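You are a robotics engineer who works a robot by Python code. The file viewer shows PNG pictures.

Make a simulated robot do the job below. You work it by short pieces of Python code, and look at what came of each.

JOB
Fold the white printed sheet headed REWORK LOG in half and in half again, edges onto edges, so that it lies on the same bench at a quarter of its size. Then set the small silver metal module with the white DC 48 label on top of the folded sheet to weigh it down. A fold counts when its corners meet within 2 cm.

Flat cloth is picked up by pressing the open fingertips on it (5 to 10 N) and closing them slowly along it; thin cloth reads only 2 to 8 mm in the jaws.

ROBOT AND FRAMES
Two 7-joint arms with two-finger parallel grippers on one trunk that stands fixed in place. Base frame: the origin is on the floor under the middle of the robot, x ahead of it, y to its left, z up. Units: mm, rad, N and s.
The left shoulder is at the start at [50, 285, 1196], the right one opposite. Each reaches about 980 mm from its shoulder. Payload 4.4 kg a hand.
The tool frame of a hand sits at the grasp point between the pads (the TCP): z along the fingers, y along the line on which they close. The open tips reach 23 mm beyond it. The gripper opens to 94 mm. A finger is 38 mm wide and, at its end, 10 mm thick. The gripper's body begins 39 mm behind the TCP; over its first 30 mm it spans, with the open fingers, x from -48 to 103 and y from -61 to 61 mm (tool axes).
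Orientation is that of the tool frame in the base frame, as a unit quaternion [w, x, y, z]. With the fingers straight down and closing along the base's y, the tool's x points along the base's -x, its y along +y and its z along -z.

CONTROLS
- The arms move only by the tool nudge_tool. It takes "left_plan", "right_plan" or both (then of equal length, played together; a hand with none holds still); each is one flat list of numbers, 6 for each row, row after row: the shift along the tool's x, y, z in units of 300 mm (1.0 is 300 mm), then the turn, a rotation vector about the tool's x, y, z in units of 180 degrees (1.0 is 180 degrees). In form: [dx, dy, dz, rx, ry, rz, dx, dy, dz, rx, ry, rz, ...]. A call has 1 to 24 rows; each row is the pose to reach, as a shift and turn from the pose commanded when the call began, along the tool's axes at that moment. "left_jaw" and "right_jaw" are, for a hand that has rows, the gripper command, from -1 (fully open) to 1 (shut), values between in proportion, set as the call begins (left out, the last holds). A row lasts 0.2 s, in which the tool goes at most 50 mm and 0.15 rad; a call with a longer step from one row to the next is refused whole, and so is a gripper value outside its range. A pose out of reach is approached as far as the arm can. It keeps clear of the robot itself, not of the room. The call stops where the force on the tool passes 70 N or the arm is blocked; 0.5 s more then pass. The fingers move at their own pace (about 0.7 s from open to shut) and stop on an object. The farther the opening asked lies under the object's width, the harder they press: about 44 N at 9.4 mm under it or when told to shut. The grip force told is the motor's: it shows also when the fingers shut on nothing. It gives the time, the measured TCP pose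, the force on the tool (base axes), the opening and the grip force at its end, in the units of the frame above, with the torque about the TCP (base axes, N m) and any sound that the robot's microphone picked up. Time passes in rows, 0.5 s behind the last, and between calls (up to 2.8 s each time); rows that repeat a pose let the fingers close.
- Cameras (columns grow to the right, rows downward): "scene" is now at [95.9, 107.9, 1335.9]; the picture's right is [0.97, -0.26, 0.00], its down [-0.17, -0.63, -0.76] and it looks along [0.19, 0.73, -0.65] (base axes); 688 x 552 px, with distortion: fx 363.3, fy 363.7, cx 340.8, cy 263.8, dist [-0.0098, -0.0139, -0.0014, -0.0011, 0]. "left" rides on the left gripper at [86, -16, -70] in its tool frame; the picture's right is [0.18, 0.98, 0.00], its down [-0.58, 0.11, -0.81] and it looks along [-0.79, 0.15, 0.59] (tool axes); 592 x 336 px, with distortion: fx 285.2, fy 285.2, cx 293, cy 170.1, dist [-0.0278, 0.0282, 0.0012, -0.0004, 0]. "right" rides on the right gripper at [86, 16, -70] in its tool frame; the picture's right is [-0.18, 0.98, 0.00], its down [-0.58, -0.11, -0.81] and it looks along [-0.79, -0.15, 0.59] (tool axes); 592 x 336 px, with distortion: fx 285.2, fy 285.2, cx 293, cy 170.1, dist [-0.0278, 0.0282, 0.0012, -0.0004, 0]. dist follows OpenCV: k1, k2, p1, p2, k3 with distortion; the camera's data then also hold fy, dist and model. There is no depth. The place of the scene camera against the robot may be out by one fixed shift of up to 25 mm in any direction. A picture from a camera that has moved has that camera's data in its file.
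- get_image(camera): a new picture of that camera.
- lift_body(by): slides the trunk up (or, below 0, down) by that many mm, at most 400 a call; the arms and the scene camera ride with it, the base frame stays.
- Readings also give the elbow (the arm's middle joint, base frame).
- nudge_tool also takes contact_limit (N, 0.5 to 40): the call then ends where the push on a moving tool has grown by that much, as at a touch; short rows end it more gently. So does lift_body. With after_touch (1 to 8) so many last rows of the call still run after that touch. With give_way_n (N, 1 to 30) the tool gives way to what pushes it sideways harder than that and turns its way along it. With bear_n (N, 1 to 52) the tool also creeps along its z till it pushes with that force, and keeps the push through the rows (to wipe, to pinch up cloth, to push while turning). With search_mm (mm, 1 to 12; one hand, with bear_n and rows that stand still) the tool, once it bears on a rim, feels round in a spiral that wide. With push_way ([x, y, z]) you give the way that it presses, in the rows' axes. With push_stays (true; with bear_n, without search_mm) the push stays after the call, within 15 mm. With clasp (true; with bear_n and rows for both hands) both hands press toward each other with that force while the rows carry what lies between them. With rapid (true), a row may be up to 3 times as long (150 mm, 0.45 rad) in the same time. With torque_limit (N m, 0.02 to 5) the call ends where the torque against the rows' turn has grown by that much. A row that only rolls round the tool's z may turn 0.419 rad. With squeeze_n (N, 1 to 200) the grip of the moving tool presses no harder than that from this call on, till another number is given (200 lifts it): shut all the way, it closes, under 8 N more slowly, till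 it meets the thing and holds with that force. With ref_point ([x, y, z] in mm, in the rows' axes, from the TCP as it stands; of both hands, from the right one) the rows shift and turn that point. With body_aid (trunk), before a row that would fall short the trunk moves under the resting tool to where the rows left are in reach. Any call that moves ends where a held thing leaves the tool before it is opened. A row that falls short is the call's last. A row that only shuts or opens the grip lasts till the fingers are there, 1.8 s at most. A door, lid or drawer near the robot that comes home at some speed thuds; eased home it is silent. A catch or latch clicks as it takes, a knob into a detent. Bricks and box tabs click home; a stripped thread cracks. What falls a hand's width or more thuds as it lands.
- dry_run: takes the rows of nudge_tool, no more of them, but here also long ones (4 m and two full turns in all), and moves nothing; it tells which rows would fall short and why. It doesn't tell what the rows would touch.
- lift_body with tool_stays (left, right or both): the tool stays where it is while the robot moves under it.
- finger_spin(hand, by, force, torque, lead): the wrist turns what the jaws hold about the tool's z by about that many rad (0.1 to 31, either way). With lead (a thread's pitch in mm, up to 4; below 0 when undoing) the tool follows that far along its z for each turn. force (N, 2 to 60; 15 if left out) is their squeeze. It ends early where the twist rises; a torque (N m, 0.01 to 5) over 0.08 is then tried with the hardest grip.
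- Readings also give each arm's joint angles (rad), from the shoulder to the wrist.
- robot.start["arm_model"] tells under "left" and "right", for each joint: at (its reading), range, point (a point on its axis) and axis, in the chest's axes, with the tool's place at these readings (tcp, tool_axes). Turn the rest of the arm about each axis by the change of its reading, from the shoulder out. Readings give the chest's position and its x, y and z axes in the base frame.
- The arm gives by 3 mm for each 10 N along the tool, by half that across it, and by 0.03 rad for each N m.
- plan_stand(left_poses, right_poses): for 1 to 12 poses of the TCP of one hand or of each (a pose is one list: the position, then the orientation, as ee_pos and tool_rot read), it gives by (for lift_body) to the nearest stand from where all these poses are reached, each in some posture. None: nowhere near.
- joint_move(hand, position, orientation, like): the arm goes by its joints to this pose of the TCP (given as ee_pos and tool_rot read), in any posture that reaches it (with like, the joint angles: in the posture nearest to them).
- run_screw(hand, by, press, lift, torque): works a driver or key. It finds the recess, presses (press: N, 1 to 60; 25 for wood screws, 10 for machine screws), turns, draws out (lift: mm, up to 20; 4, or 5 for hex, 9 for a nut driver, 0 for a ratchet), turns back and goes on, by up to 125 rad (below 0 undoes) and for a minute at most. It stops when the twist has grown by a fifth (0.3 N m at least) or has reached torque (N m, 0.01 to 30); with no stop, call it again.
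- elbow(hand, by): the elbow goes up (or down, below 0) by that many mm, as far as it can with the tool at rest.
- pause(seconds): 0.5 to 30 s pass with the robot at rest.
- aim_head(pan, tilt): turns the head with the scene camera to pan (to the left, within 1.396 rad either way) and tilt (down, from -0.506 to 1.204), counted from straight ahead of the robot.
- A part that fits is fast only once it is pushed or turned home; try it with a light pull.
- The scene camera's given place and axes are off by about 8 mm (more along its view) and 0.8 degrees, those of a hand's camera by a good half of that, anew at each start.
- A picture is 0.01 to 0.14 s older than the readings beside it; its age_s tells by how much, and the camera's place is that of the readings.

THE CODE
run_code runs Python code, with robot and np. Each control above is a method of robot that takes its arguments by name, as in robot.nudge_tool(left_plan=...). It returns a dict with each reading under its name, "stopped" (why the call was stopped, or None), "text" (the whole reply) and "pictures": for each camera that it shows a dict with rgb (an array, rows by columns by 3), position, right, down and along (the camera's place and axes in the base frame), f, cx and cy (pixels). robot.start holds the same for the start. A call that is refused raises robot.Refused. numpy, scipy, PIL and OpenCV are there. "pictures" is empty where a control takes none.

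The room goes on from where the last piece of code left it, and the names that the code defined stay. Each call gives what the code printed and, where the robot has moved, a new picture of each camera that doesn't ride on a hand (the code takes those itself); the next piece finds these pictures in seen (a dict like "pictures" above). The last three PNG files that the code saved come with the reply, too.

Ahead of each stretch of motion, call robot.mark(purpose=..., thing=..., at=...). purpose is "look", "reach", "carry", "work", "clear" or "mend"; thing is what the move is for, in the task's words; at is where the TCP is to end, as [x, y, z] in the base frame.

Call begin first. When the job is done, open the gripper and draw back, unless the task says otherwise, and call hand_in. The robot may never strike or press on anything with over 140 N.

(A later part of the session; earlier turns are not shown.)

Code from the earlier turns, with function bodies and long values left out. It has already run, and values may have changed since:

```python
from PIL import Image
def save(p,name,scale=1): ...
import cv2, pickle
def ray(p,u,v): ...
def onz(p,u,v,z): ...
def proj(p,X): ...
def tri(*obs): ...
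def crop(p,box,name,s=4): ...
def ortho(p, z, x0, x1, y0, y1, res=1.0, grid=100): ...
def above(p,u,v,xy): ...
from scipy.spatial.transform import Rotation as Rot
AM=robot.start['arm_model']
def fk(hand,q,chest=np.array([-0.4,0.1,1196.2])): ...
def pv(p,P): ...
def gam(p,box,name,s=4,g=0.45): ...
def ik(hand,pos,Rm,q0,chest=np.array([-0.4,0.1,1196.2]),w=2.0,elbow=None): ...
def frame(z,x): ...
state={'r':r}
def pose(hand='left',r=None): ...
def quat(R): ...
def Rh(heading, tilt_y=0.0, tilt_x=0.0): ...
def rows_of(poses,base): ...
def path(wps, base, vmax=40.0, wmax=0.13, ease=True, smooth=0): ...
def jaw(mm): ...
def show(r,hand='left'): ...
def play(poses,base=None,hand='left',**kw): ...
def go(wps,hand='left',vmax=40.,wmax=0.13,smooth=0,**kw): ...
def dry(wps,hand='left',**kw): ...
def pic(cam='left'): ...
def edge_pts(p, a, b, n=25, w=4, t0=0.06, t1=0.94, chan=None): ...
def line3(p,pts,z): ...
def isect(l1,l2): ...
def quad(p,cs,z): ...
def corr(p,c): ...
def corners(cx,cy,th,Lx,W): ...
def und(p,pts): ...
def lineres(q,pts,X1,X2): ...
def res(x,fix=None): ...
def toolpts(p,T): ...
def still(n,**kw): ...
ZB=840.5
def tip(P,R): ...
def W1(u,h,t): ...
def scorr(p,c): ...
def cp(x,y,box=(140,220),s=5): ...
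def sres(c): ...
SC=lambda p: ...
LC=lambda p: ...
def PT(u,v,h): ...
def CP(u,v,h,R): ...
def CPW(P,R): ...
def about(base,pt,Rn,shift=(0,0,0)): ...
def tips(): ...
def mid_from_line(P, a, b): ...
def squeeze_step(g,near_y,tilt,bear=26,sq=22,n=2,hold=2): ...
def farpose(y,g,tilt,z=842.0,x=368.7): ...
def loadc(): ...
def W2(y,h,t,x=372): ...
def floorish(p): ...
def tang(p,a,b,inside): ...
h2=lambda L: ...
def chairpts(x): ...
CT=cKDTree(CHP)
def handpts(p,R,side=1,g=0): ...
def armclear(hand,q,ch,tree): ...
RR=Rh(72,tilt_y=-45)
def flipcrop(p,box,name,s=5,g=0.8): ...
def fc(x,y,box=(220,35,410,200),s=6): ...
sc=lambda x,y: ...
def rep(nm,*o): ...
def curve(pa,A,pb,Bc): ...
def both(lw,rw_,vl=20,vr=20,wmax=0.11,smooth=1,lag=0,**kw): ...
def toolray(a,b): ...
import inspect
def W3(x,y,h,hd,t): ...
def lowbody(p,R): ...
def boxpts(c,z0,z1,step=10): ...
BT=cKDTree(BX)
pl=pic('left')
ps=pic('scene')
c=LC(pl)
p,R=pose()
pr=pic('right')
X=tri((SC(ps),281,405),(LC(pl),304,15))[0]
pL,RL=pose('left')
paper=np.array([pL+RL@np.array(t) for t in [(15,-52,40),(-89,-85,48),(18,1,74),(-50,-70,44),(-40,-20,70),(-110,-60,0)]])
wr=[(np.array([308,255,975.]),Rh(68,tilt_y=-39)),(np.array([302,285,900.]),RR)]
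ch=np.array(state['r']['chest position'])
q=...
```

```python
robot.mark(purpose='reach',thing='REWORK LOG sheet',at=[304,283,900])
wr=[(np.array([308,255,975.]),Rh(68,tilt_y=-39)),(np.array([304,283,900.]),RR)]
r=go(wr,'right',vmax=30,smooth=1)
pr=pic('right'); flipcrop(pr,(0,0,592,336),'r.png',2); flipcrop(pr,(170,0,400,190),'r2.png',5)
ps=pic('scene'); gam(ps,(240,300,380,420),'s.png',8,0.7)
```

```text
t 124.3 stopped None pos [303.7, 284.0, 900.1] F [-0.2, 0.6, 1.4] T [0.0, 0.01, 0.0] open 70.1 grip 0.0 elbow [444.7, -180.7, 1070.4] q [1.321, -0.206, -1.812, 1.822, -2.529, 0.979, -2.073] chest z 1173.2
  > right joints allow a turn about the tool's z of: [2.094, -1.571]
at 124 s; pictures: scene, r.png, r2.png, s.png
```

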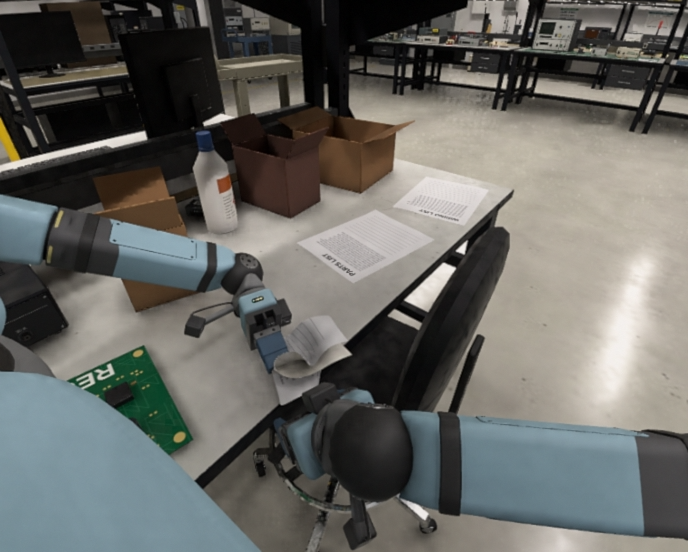

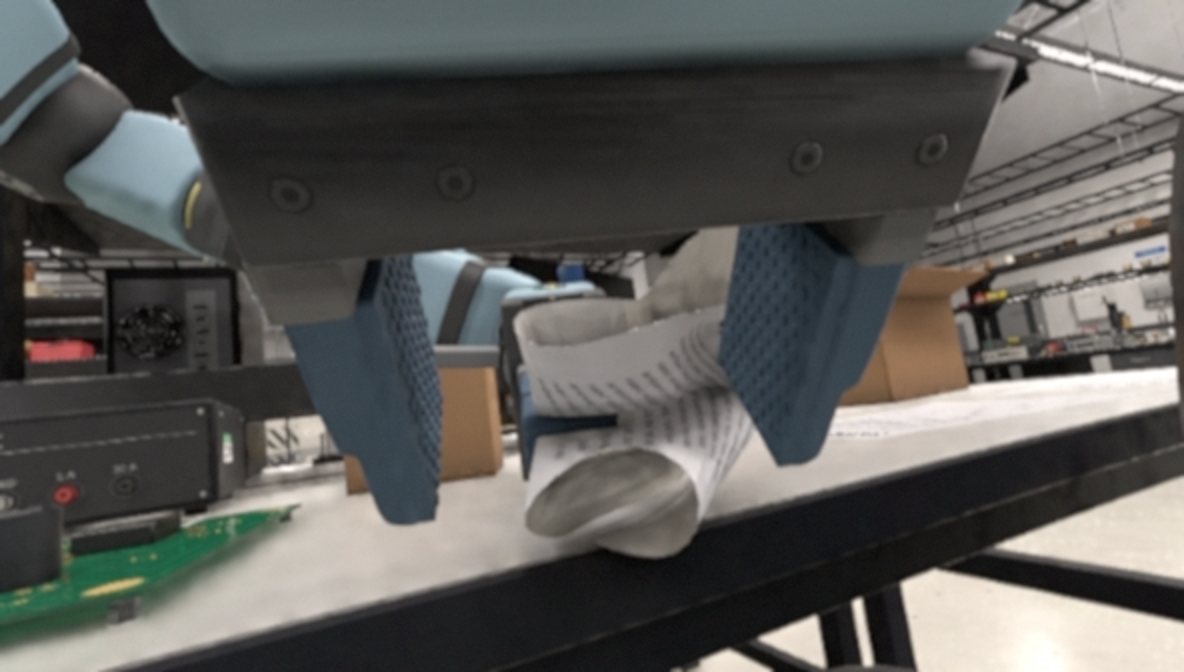

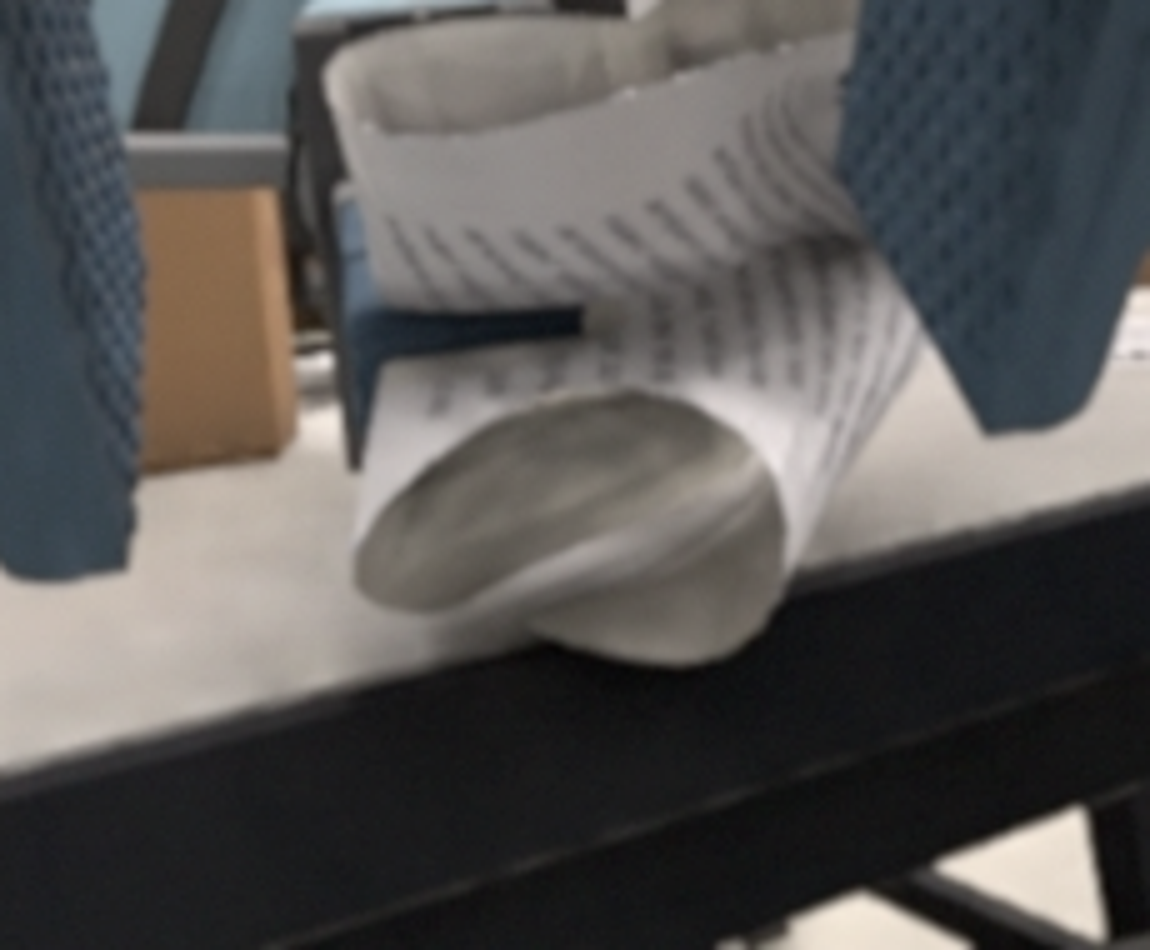

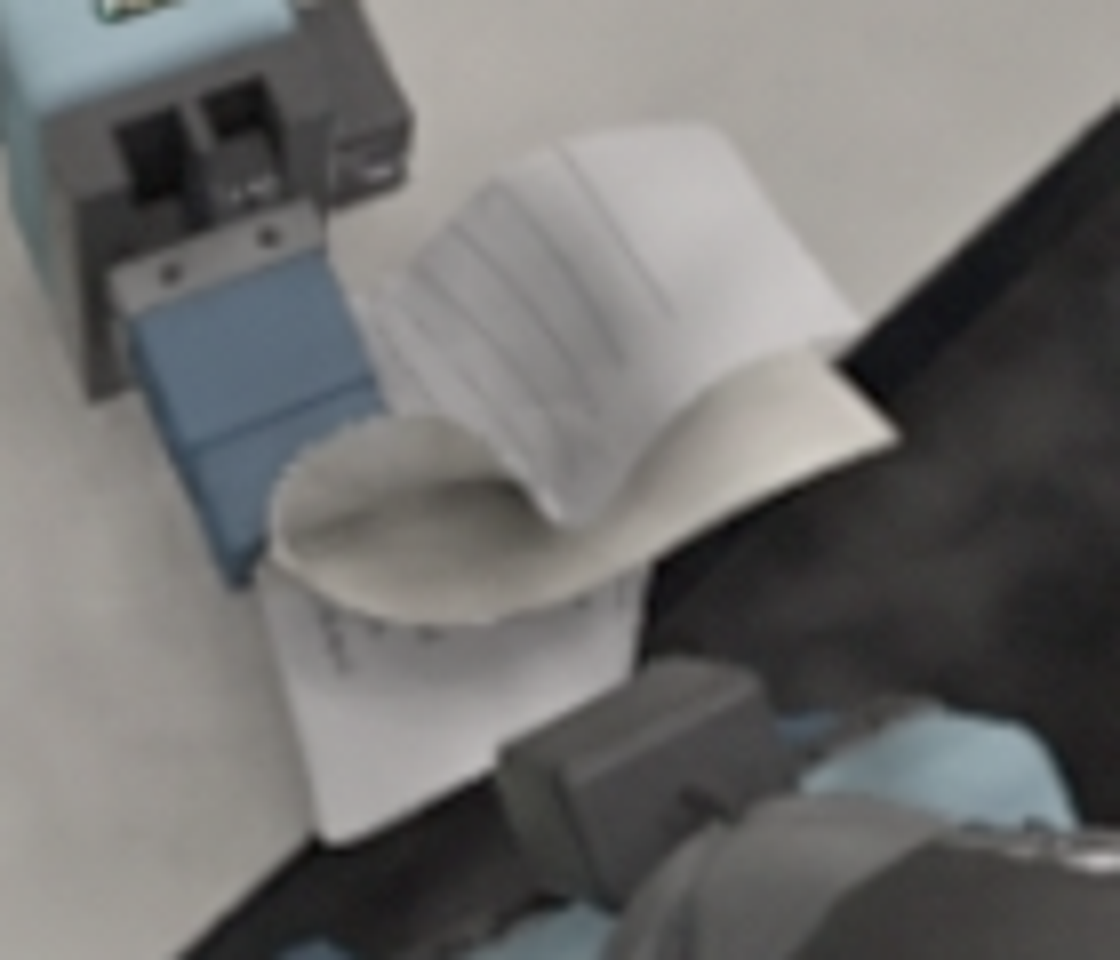

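```python
PAP=np.array([(15,0,-22),(15,0,23),(18,1,76),(15,-52,40),(-15,-55,60),(-20,-45,20),(-50,-70,44),(-89,-85,48),(-100,-70,55),(-110,-60,0),(-105,-40,-30),(-70,-20,-35),(-20,-10,80),(-40,10,75),(-25,28,75),(-60,10,40),(-80,10,0),(-70,30,-30),(-20,55,-28),(0,41,20)],float)
pL,RL=pose('left')
im=Image.fromarray(ps['rgb']).crop((240,300,380,420)).resize((1120,960),Image.BICUBIC); a=np.array(im)
for i,uv in enumerate(proj(SC(ps),pL+PAP@RL.T)):
    u,v=((uv+0.5-[240,300])*8).astype(int); cv2.circle(a,(u,v),5,(255,0,0),-1); cv2.putText(a,str(i),(u+5,v),0,0.7,(255,255,0),2)
Image.fromarray(a).save('s.png')
a=np.array(Image.fromarray(pr['rgb']).rotate(180).resize((1184,672),Image.BICUBIC))
for i,uv in enumerate(proj(pr,pL+PAP@RL.T)):
    u,v=(([591.5,335.5]-uv)*2).astype(int); cv2.circle(a,(u,v),3,(255,0,0),-1); cv2.putText(a,str(i),(u+3,v),0,0.5,(255,255,0),1)
Image.fromarray(a).crop((400,150,950,600)).resize((1100,900)).save('r.png')
def Rz_(d): return Rot.from_rotvec([0,0,np.radians(d)]).as_matrix()
def Rf(hd,t,roll=-180): return Rh(hd,tilt_x=t)@Rz_(roll)
print(AM['left']['range']); print(AM['right']['range'])
ch=np.array(state['r']['chest position']); q=np.array(state['r']['left_joint angles'])
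wl=[(np.array([345,385,935.]),Rf(-18,72,-25)),(np.array([350,340,960.]),Rf(-12,74,-70)),(np.array([365,322,955.]),Rf(-6,73,-115)),(np.array([380,318,925.]),Rf(-2,71,-155)),(np.array([385,320,888.]),Rf(0,70)),(np.array([385,400,886.]),Rf(0,70)),(np.array([385,468,884.]),Rf(0,62))]
for pp,RR_ in path(wl,pose('left'),30,0.2):
    q,e=ik('left',pp,RR_,q,ch); P=pp+PAP@RR_.T; ins=P[:,1]>368
    print(pp.round(),round(e,1),q.round(2),'box',armclear('left',q,ch,BT)[0],'chair',armclear('left',q,ch,CT)[1],round(CT.query(P)[0].min()),'paper h',(P[ins,2].min()-ZB).round() if ins.any() else None,'miny',P[:,1].min().round())
```

```text
[[-1.15192, 2.96706], [-0.40143, 2.56563], [-2.56563, 2.56563], [0.03491, 2.51327], [-2.86234, 2.86234], [-2.00713, 2.00713], [-3.00197, 3.00197]]
[[-1.15192, 2.96706], [-0.40143, 2.56563], [-2.56563, 2.56563], [0.03491, 2.51327], [-2.86234, 2.86234], [-2.00713, 2.00713], [-3.00197, 3.00197]]
[349. 409. 896.] 0.0 [ 0.86  1.51 -1.41  1.94  2.63 -1.29 -0.34] box 66 chair 154 66 paper h 11.0 miny 304.0
[347. 396. 917.] 0.0 [ 0.88  1.53 -1.4   2.    2.66 -1.26 -0.12] box 74 chair 147 55 paper h 31.0 miny 297.0
[345. 383. 936.] 0.0 [ 0.89  1.55 -1.39  2.05  2.69 -1.23  0.11] box 82 chair 140 46 paper h 49.0 miny 291.0
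[346. 373. 942.] 0.0 [ 0.9   1.54 -1.39  2.07  2.71 -1.19  0.31] box 86 chair 131 39 paper h 47.0 miny 289.0
[348. 362. 948.] 0.0 [ 0.9   1.54 -1.39  2.09  2.72 -1.15  0.51] box 91 chair 124 36 paper h 47.0 miny 285.0
[349. 351. 954.] 0.0 [ 0.91  1.54 -1.39  2.12  2.73 -1.11  0.72] box 95 chair 117 34 paper h 49.0 miny 275.0
[350. 340. 960.] 0.0 [ 0.92  1.54 -1.39  2.15  2.74 -1.06  0.93] box 99 chair 111 33 paper h 46.0 miny 266.0
[353. 336. 959.] 0.0 [ 0.92  1.53 -1.39  2.15  2.75 -1.03  1.12] box 100 chair 107 38 paper h 34.0 miny 260.0
[357. 332. 958.] 0.0 [ 0.93  1.53 -1.4   2.15  2.75 -0.99  1.32] box 101 chair 104 44 paper h 24.0 miny 255.0
[361. 327. 956.] 0.0 [ 0.93  1.52 -1.4   2.16  2.75 -0.96  1.51] box 102 chair 99 44 paper h 18.0 miny 250.0
[364. 323. 955.] 0.0 [ 0.94  1.52 -1.41  2.17  2.74 -0.92  1.72] box 102 chair 90 42 paper h 16.0 miny 245.0
[368. 321. 949.] 0.0 [ 0.94  1.51 -1.42  2.16  2.73 -0.89  1.91] box 101 chair 82 43 paper h 12.0 miny 243.0
[372. 320. 941.] 0.0 [ 0.94  1.5  -1.44  2.15  2.73 -0.87  2.09] box 99 chair 75 46 paper h 11.0 miny 243.0
[376. 319. 933.] 0.0 [ 0.94  1.49 -1.45  2.14  2.72 -0.84  2.28] box 97 chair 70 48 paper h 13.0 miny 243.0
[380. 318. 924.] 0.0 [ 0.95  1.47 -1.47  2.13  2.71 -0.82  2.47] box 95 chair 66 39 paper h 18.0 miny 243.0
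[382. 319. 908.] 0.0 [ 0.94  1.46 -1.5   2.11  2.71 -0.79  2.63] box 92 chair 64 31 paper h 18.0 miny 242.0
[384. 320. 892.] 0.0 [ 0.94  1.44 -1.53  2.09  2.71 -0.77  2.79] box 89 chair 61 25 paper h None miny 240.0
[385. 342. 887.] 0.0 [ 0.93  1.47 -1.53  2.06  2.74 -0.82  2.79] box 86 chair 78 36 paper h 20.0 miny 262.0
[385. 371. 887.] 0.0 [ 0.93  1.5  -1.53  2.01  2.77 -0.89  2.75] box 79 chair 103 62 paper h -10.0 miny 291.0
[385. 401. 886.] 0.0 [ 0.93  1.53 -1.53  1.97  2.79 -0.96  2.72] box 70 chair 129 85 paper h -51.0 miny 321.0
[385. 430. 885.] 0.0 [ 0.94  1.56 -1.52  1.93  2.74 -1.    2.74] box 61 chair 157 112 paper h -52.0 miny 350.0
[385. 453. 884.] 0.0 [ 0.94  1.59 -1.52  1.91  2.7  -1.04  2.75] box 50 chair 179 135 paper h -54.0 miny 374.0
[385. 468. 884.] 0.0 [ 0.94  1.6  -1.51  1.89  2.67 -1.06  2.76] box 38 chair 193 150 paper h -54.0 miny 389.0
at 124 s; pictures: s.png, r.png
```

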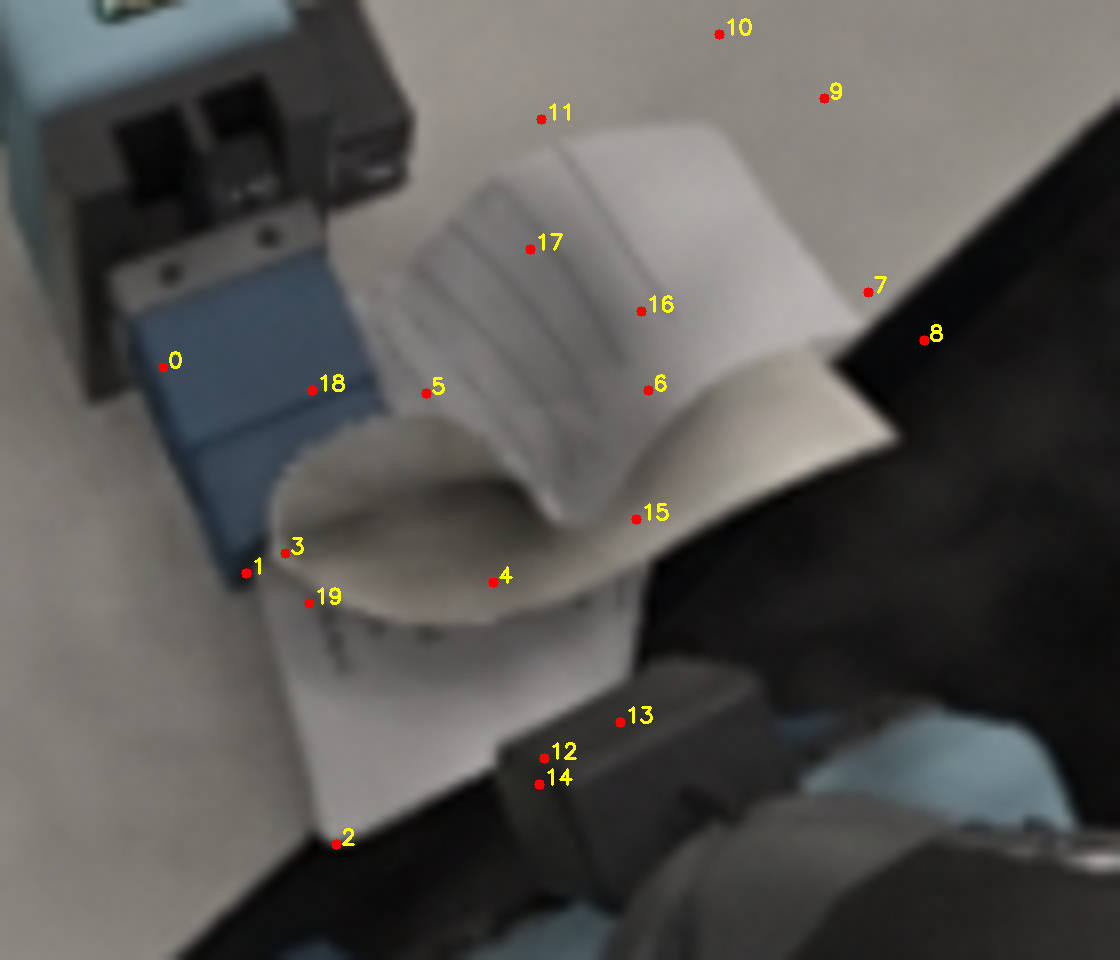

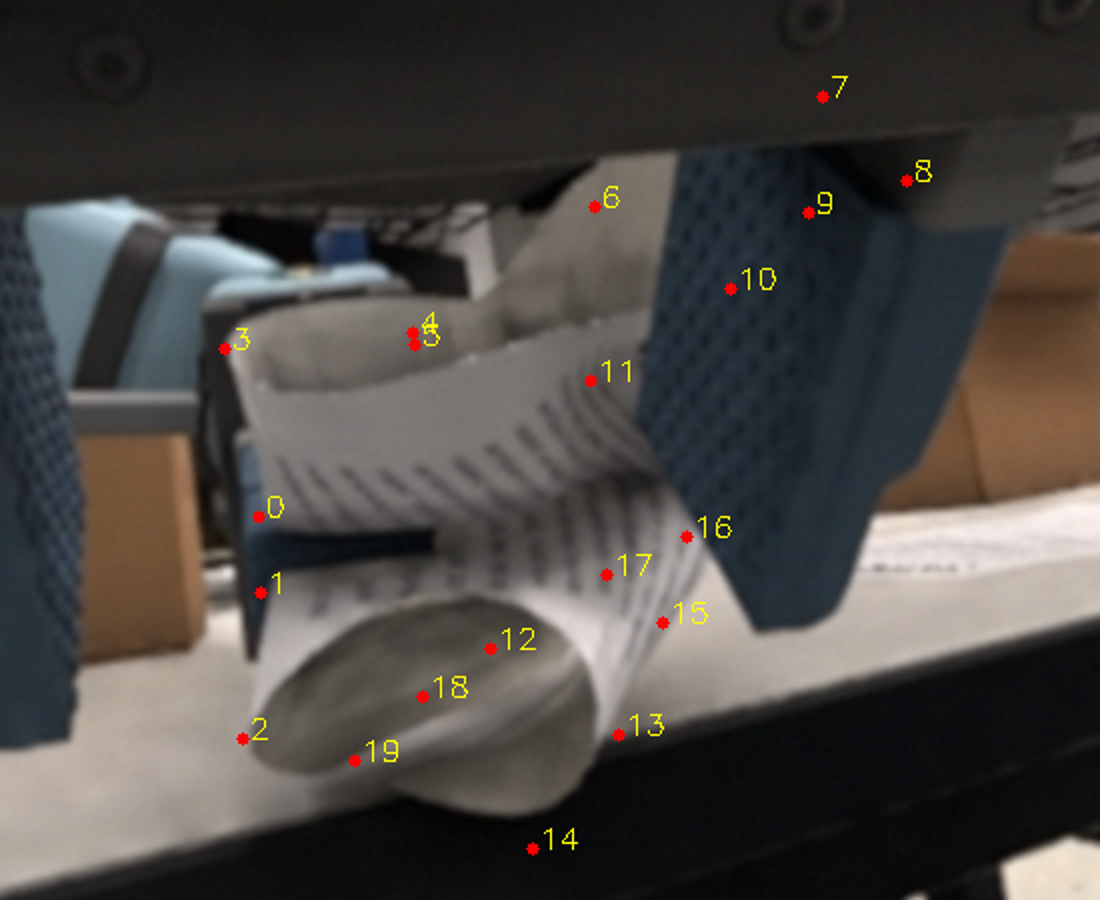

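```python
wl1=[(np.array([345,385,940.]),Rf(-18,72,-25)),(np.array([350,342,965.]),Rf(-12,74,-70)),(np.array([364,322,962.]),Rf(-6,73,-115))]
wr1=[(np.array([298,175,925.]),RR)]
dry(wl1); dry(wr1,'right')
robot.mark(purpose='work',thing='REWORK LOG sheet',at=[364,322,962])
r=both(wl1,wr1,vl=22,vr=26,wmax=0.125,smooth=1)
psA=pic('scene'); plA=pic('left'); prA=pic('right')
gam(psA,(220,270,400,450),'s.png',6,0.7); save(plA,'l.png',2); flipcrop(prA,(100,0,480,240),'r.png',3)
```

```text
every row is in reach
every row is in reach
t 128.3 stopped None pos [366.0, 322.7, 961.4] F [1.1, 0.9, 0.1] T [-0.01, -0.07, -0.04] open 1.6 grip 44.2 elbow [86.9, 703.2, 1152.6] q [0.88, 1.517, -1.337, 2.173, 2.728, -0.918, 1.785] chest z 1175.7
  > left joints allow a turn about the tool's z of: [4.712, -1.222]
  > right joints allow a turn about the tool's z of: [2.618, -1.92]
R [297.4, 174.0, 926.8] [0.0, 0.5, 0.9] 70.1
at 128 s; pictures: scene, s.png, l.png, r.png
```

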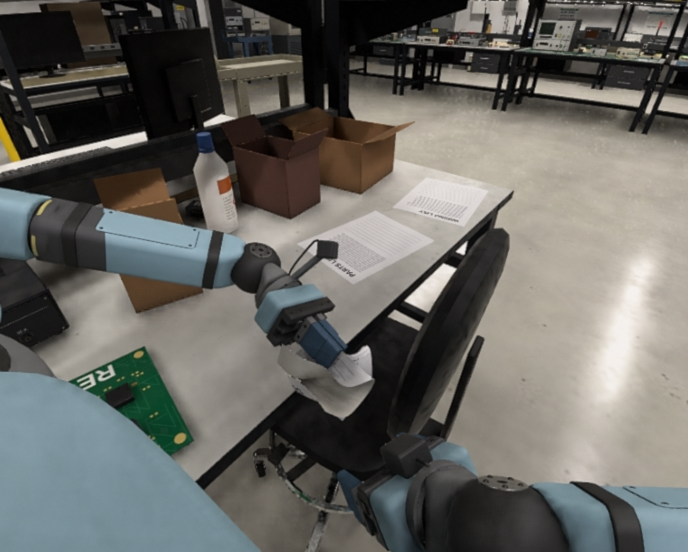

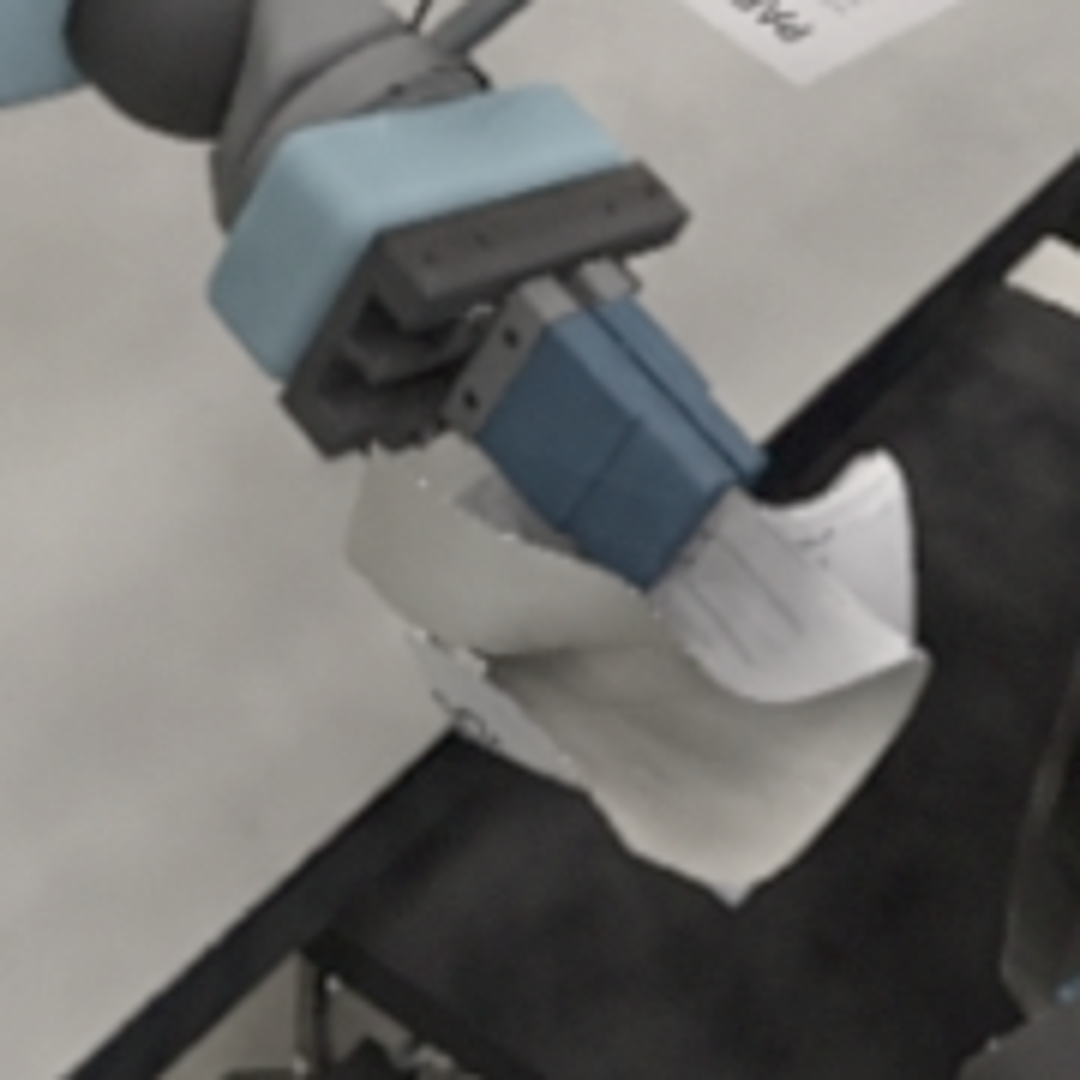

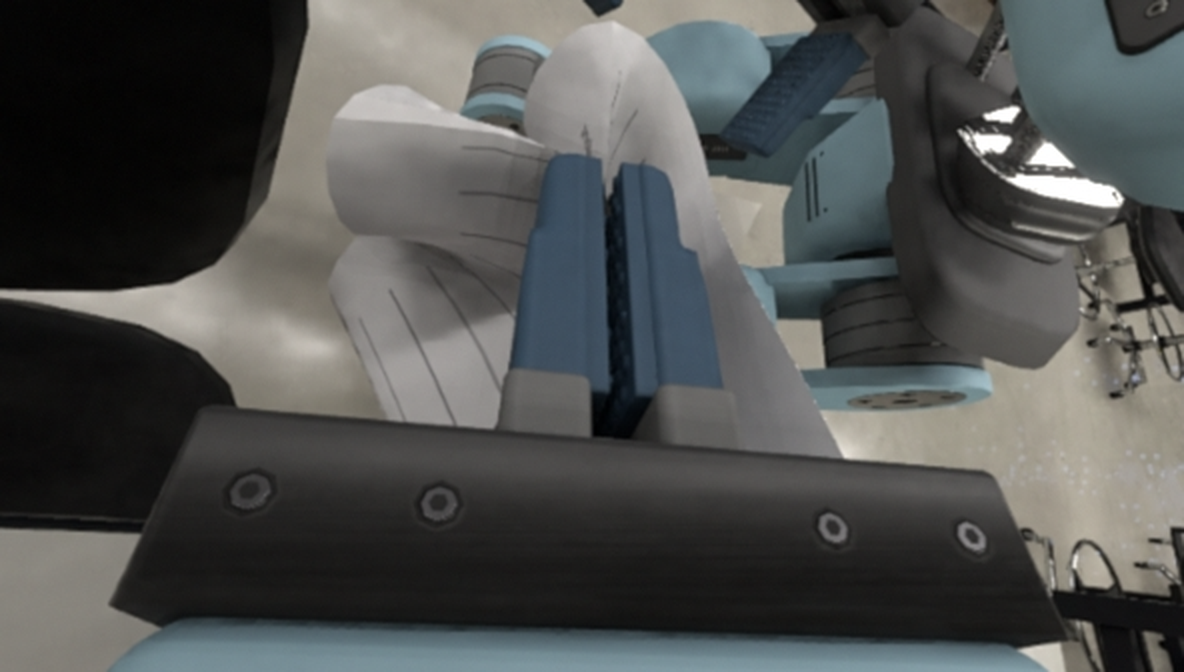

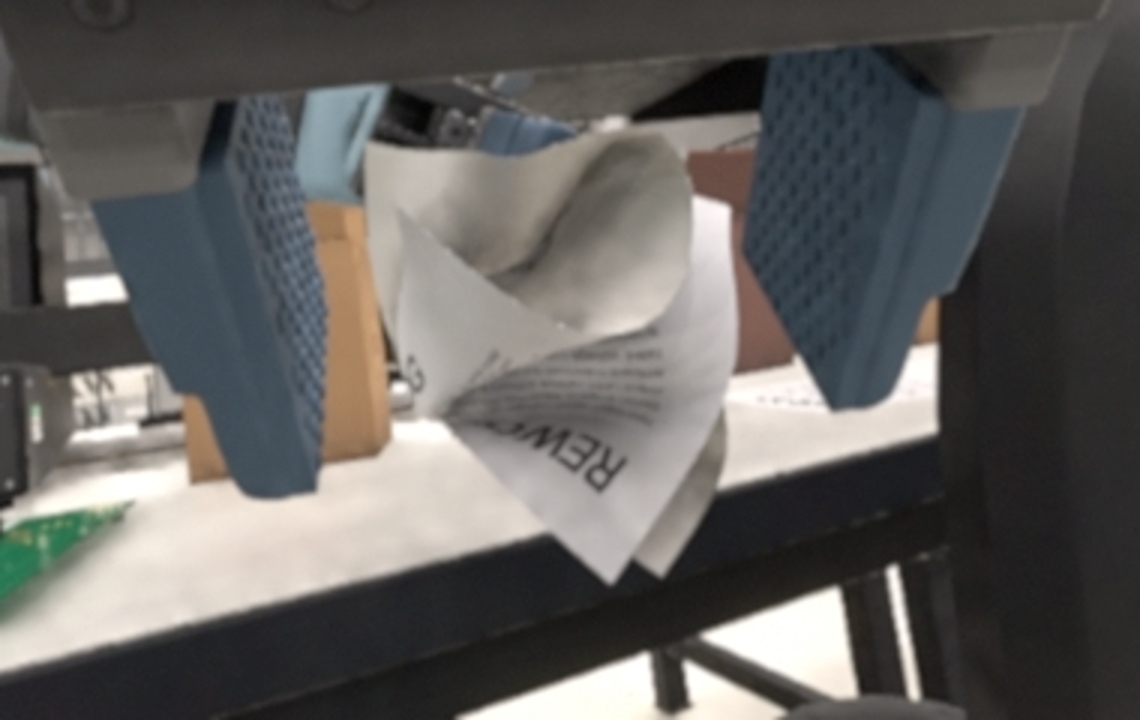

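```python
wl2=[(np.array([380,318,930.]),Rf(-2,71,-155)),(np.array([386,324,894.]),Rf(0,70,-178)),(np.array([388,345,887.]),Rf(0,70))]
dry(wl2)
robot.mark(purpose='work',thing='REWORK LOG sheet',at=[388,345,887])
r=go(wl2,vmax=18,wmax=0.125,smooth=1)
ps=pic('scene'); pl=pic('left'); pr=pic('right')
gam(ps,(220,280,400,460),'s.png',6,0.7); save(pl,'l.png',2); flipcrop(pr,(100,0,480,240),'r.png',3)
```

```text
every row is in reach
t 131.1 stopped None pos [387.7, 344.7, 885.8] F [0.1, 0.4, -0.1] T [-0.05, -0.05, -0.02] open 2.0 grip 44.1 elbow [102.7, 697.6, 1134.8] q [0.819, 1.463, -1.415, 2.047, 2.731, -0.827, 2.803] chest z 1175.7
  > left joints allow a turn about the tool's z of: [5.934, -0.175]
at 131 s; pictures: scene, s.png, l.png, r.png
```

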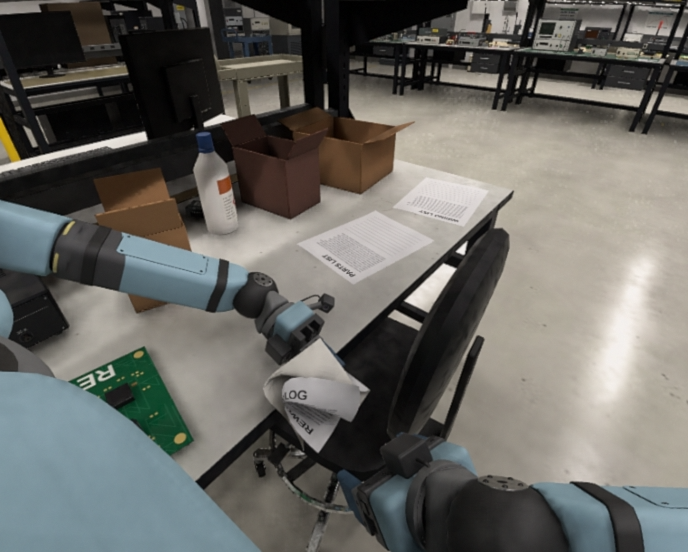

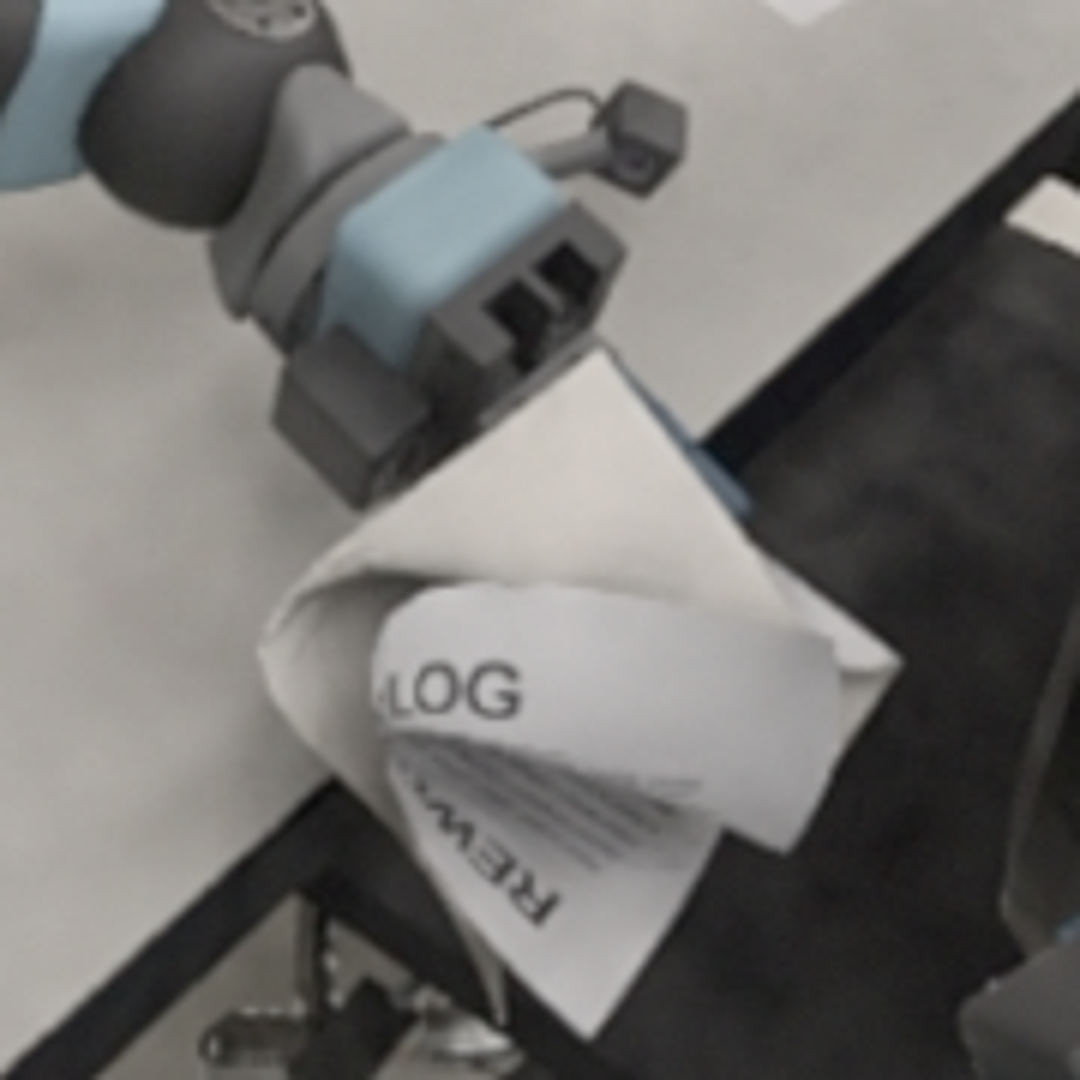

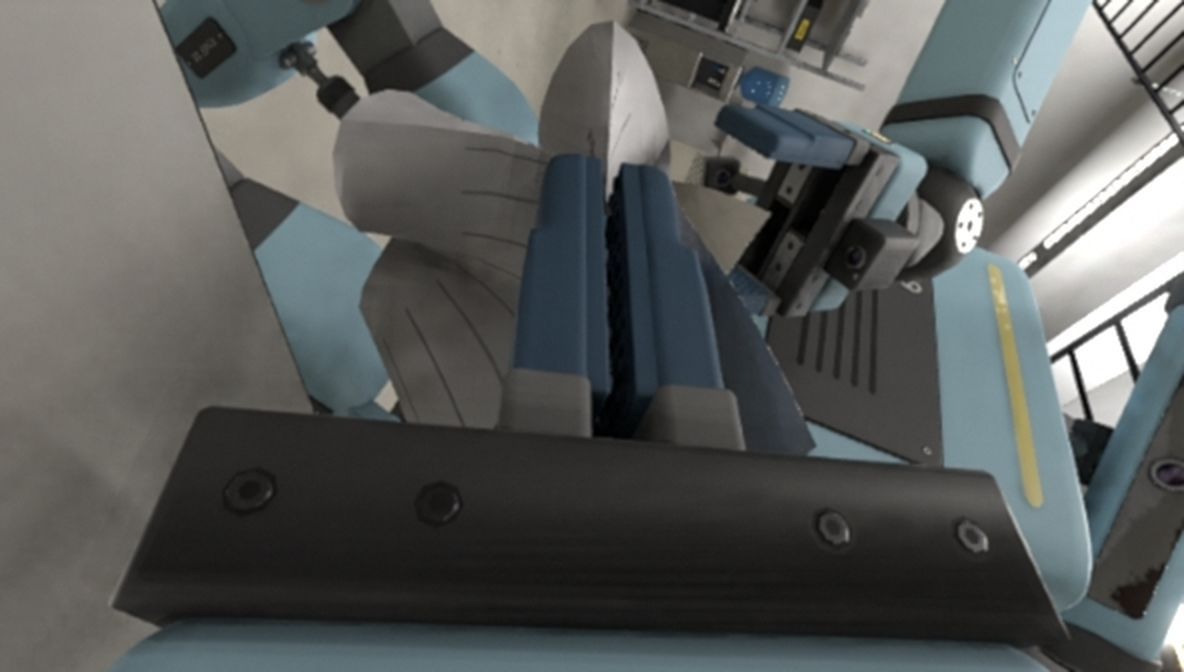

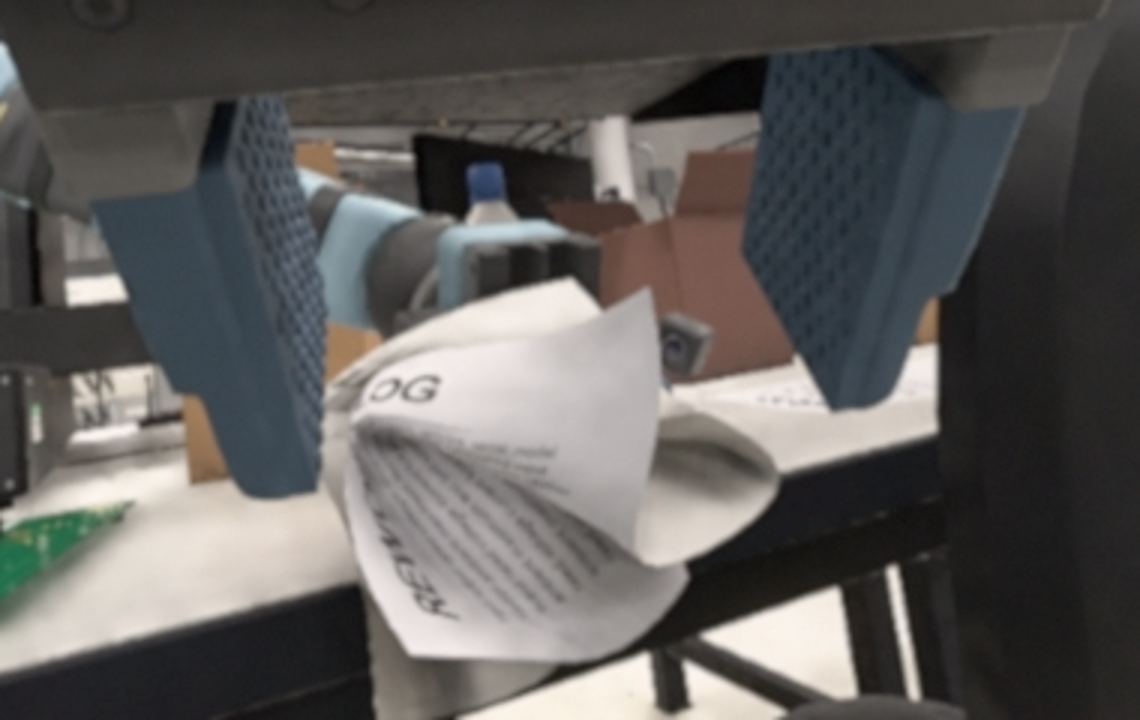

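```python
pL,RL=pose('left')
def T2(s,r_,sb=(220,280),ss=6,rb=(480,240),rs=3):
    X,e=tri((SC(ps),s[0]/ss+sb[0]-.5,s[1]/ss+sb[1]-.5),(pr,rb[0]-r_[0]/rs-.5,rb[1]-r_[1]/rs-.5))
    return X.round(),(RL.T@(X-pL)).round(),e
for n,s,r_ in [('B ridge end',(390,740),(355,420)),('A ridge end',(265,650),(330,390)),('A far corner',(600,350),(572,278)),('B far corner',(785,852),(648,288)),('B near corner',(590,1040),(410,657)),('far hinge end',(900,660),(778,480)),('A near corner',(503,1022),(375,730))]:
    print(n,*T2(s,r_))
```

```text
B ridge end [303. 337. 894.] [-85.  10.   5.] [array([ 1.3, -1.2]), array([ 2.4, -1.1])]
A ridge end [300. 371. 902.] [-88.   6. -31.] [array([ 3. , -2.5]), array([ 4.9, -2.1])]
A far corner [393. 356. 931.] [  5.  39. -26.] [array([ 0.4, -0.2]), array([ 0.5, -0.2])]
B far corner [338. 238. 916.] [-51.  65.  90.] [array([ 9.5, -4. ]), array([18.3, -6.5])]
B near corner [298. 275. 844.] [-90. -16.  80.] [array([ 0.4, -0.4]), array([ 1. , -0.6])]
far hinge end [409. 275. 862.] [22.  2. 74.] [array([-0.5,  0.2]), array([-0.8,  0.3])]
A near corner [295. 302. 821.] [-92. -47.  62.] [array([-0.1,  0.1]), array([-0.3,  0.1])]
at 131 s; pictures: none, as the robot has not moved
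```

```python
robot.mark(purpose='work',thing='REWORK LOG sheet',at=[388,412,886])
r=go([(np.array([388,412,886.]),Rf(0,70))],vmax=10,contact_limit=10)
ps=pic('scene'); pl=pic('left'); pr=pic('right')
gam(ps,(210,260,390,440),'s.png',6,0.7); save(pl,'l.png',2); flipcrop(pr,(180,30,420,220),'r.png',5)
```

```text
t 134.3 stopped None pos [388.2, 411.6, 887.6] F [0.6, -2.7, 1.1] T [-0.2, 0.11, 0.17] open 2.0 grip 44.2 elbow [76.9, 703.3, 1155.5] q [0.796, 1.534, -1.396, 1.941, 2.798, -0.99, 2.707] chest z 1175.7
  > left joints allow a turn about the tool's z of: [5.585, -0.175]
at 134 s; pictures: scene, s.png, l.png, r.png
```

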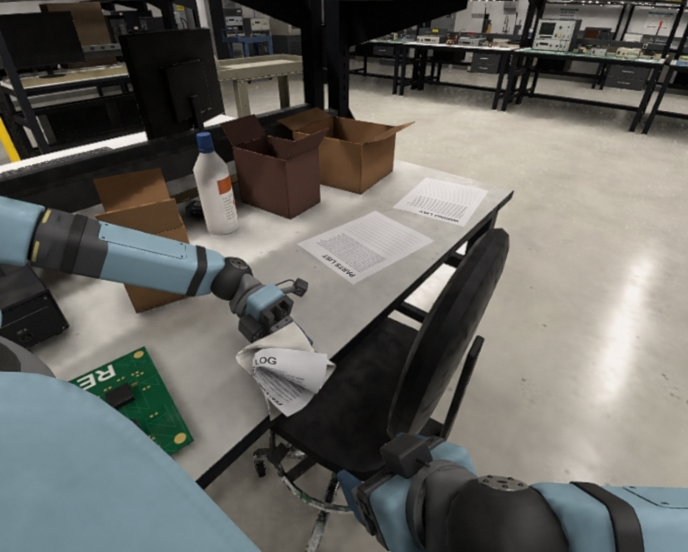

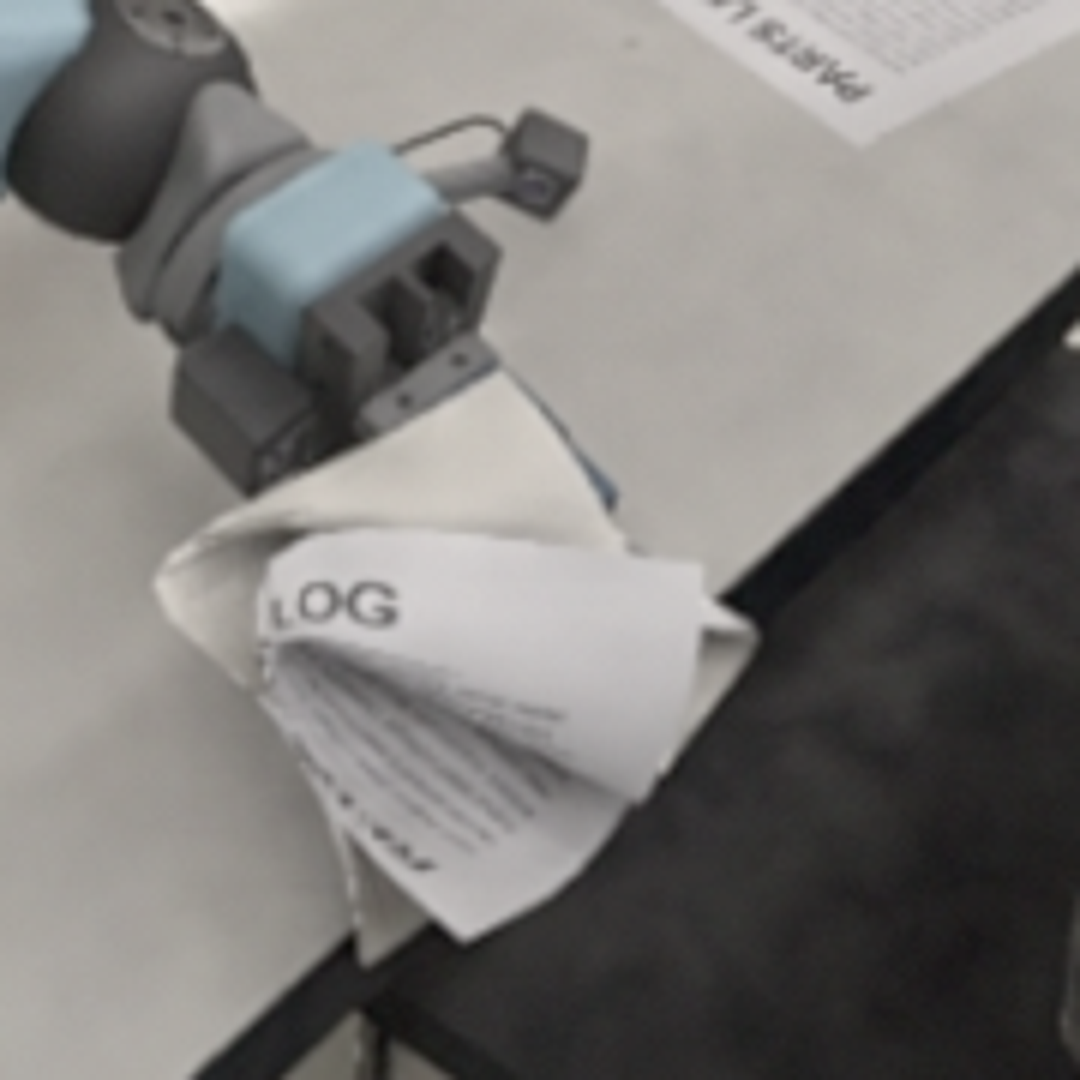

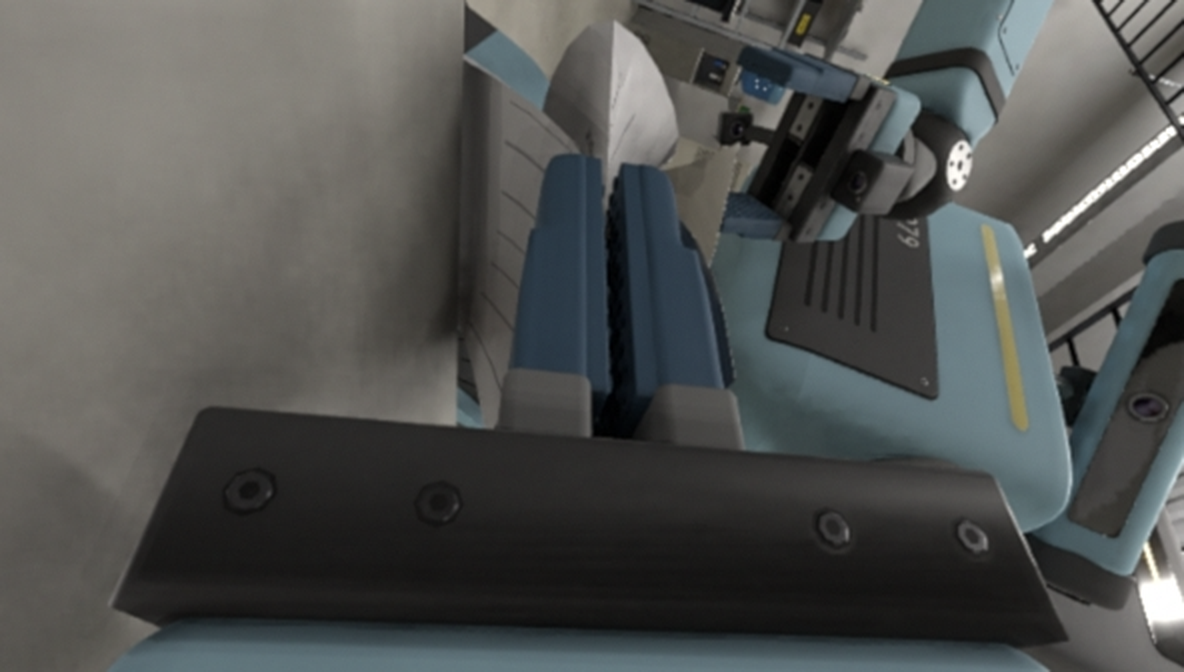

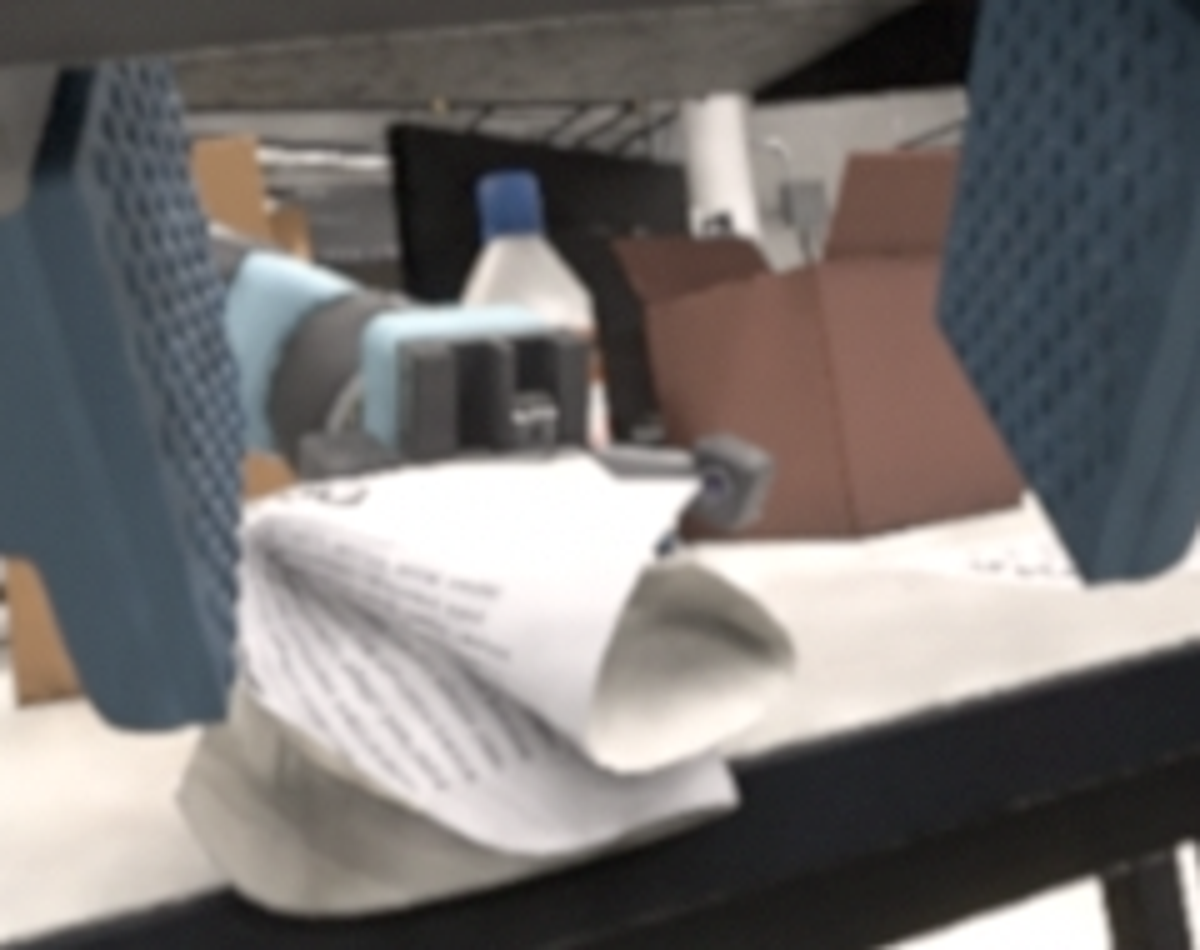

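```python
robot.mark(purpose='work',thing='REWORK LOG sheet',at=[386,460,879])
r=go([(np.array([387,440,886.]),Rf(0,68)),(np.array([386,460,879.]),Rf(0,62))],vmax=10,smooth=1,contact_limit=10)
ps=pic('scene'); pl=pic('left'); pr=pic('right')
gam(ps,(200,245,380,425),'s.png',6,0.7); save(pl,'l.png',2); flipcrop(pr,(220,40,420,200),'r.png',6)
```

```text
t 136.7 stopped None pos [385.3, 459.4, 879.4] F [0.4, 0.0, 1.6] T [-0.09, -0.01, -0.03] open 2.2 grip 43.7 elbow [63.9, 704.4, 1170.3] q [0.794, 1.585, -1.377, 1.894, 2.667, -1.028, 2.758] chest z 1175.6
  > left joints allow a turn about the tool's z of: [5.76, -0.175]
at 137 s; pictures: scene, s.png, l.png, r.png
```

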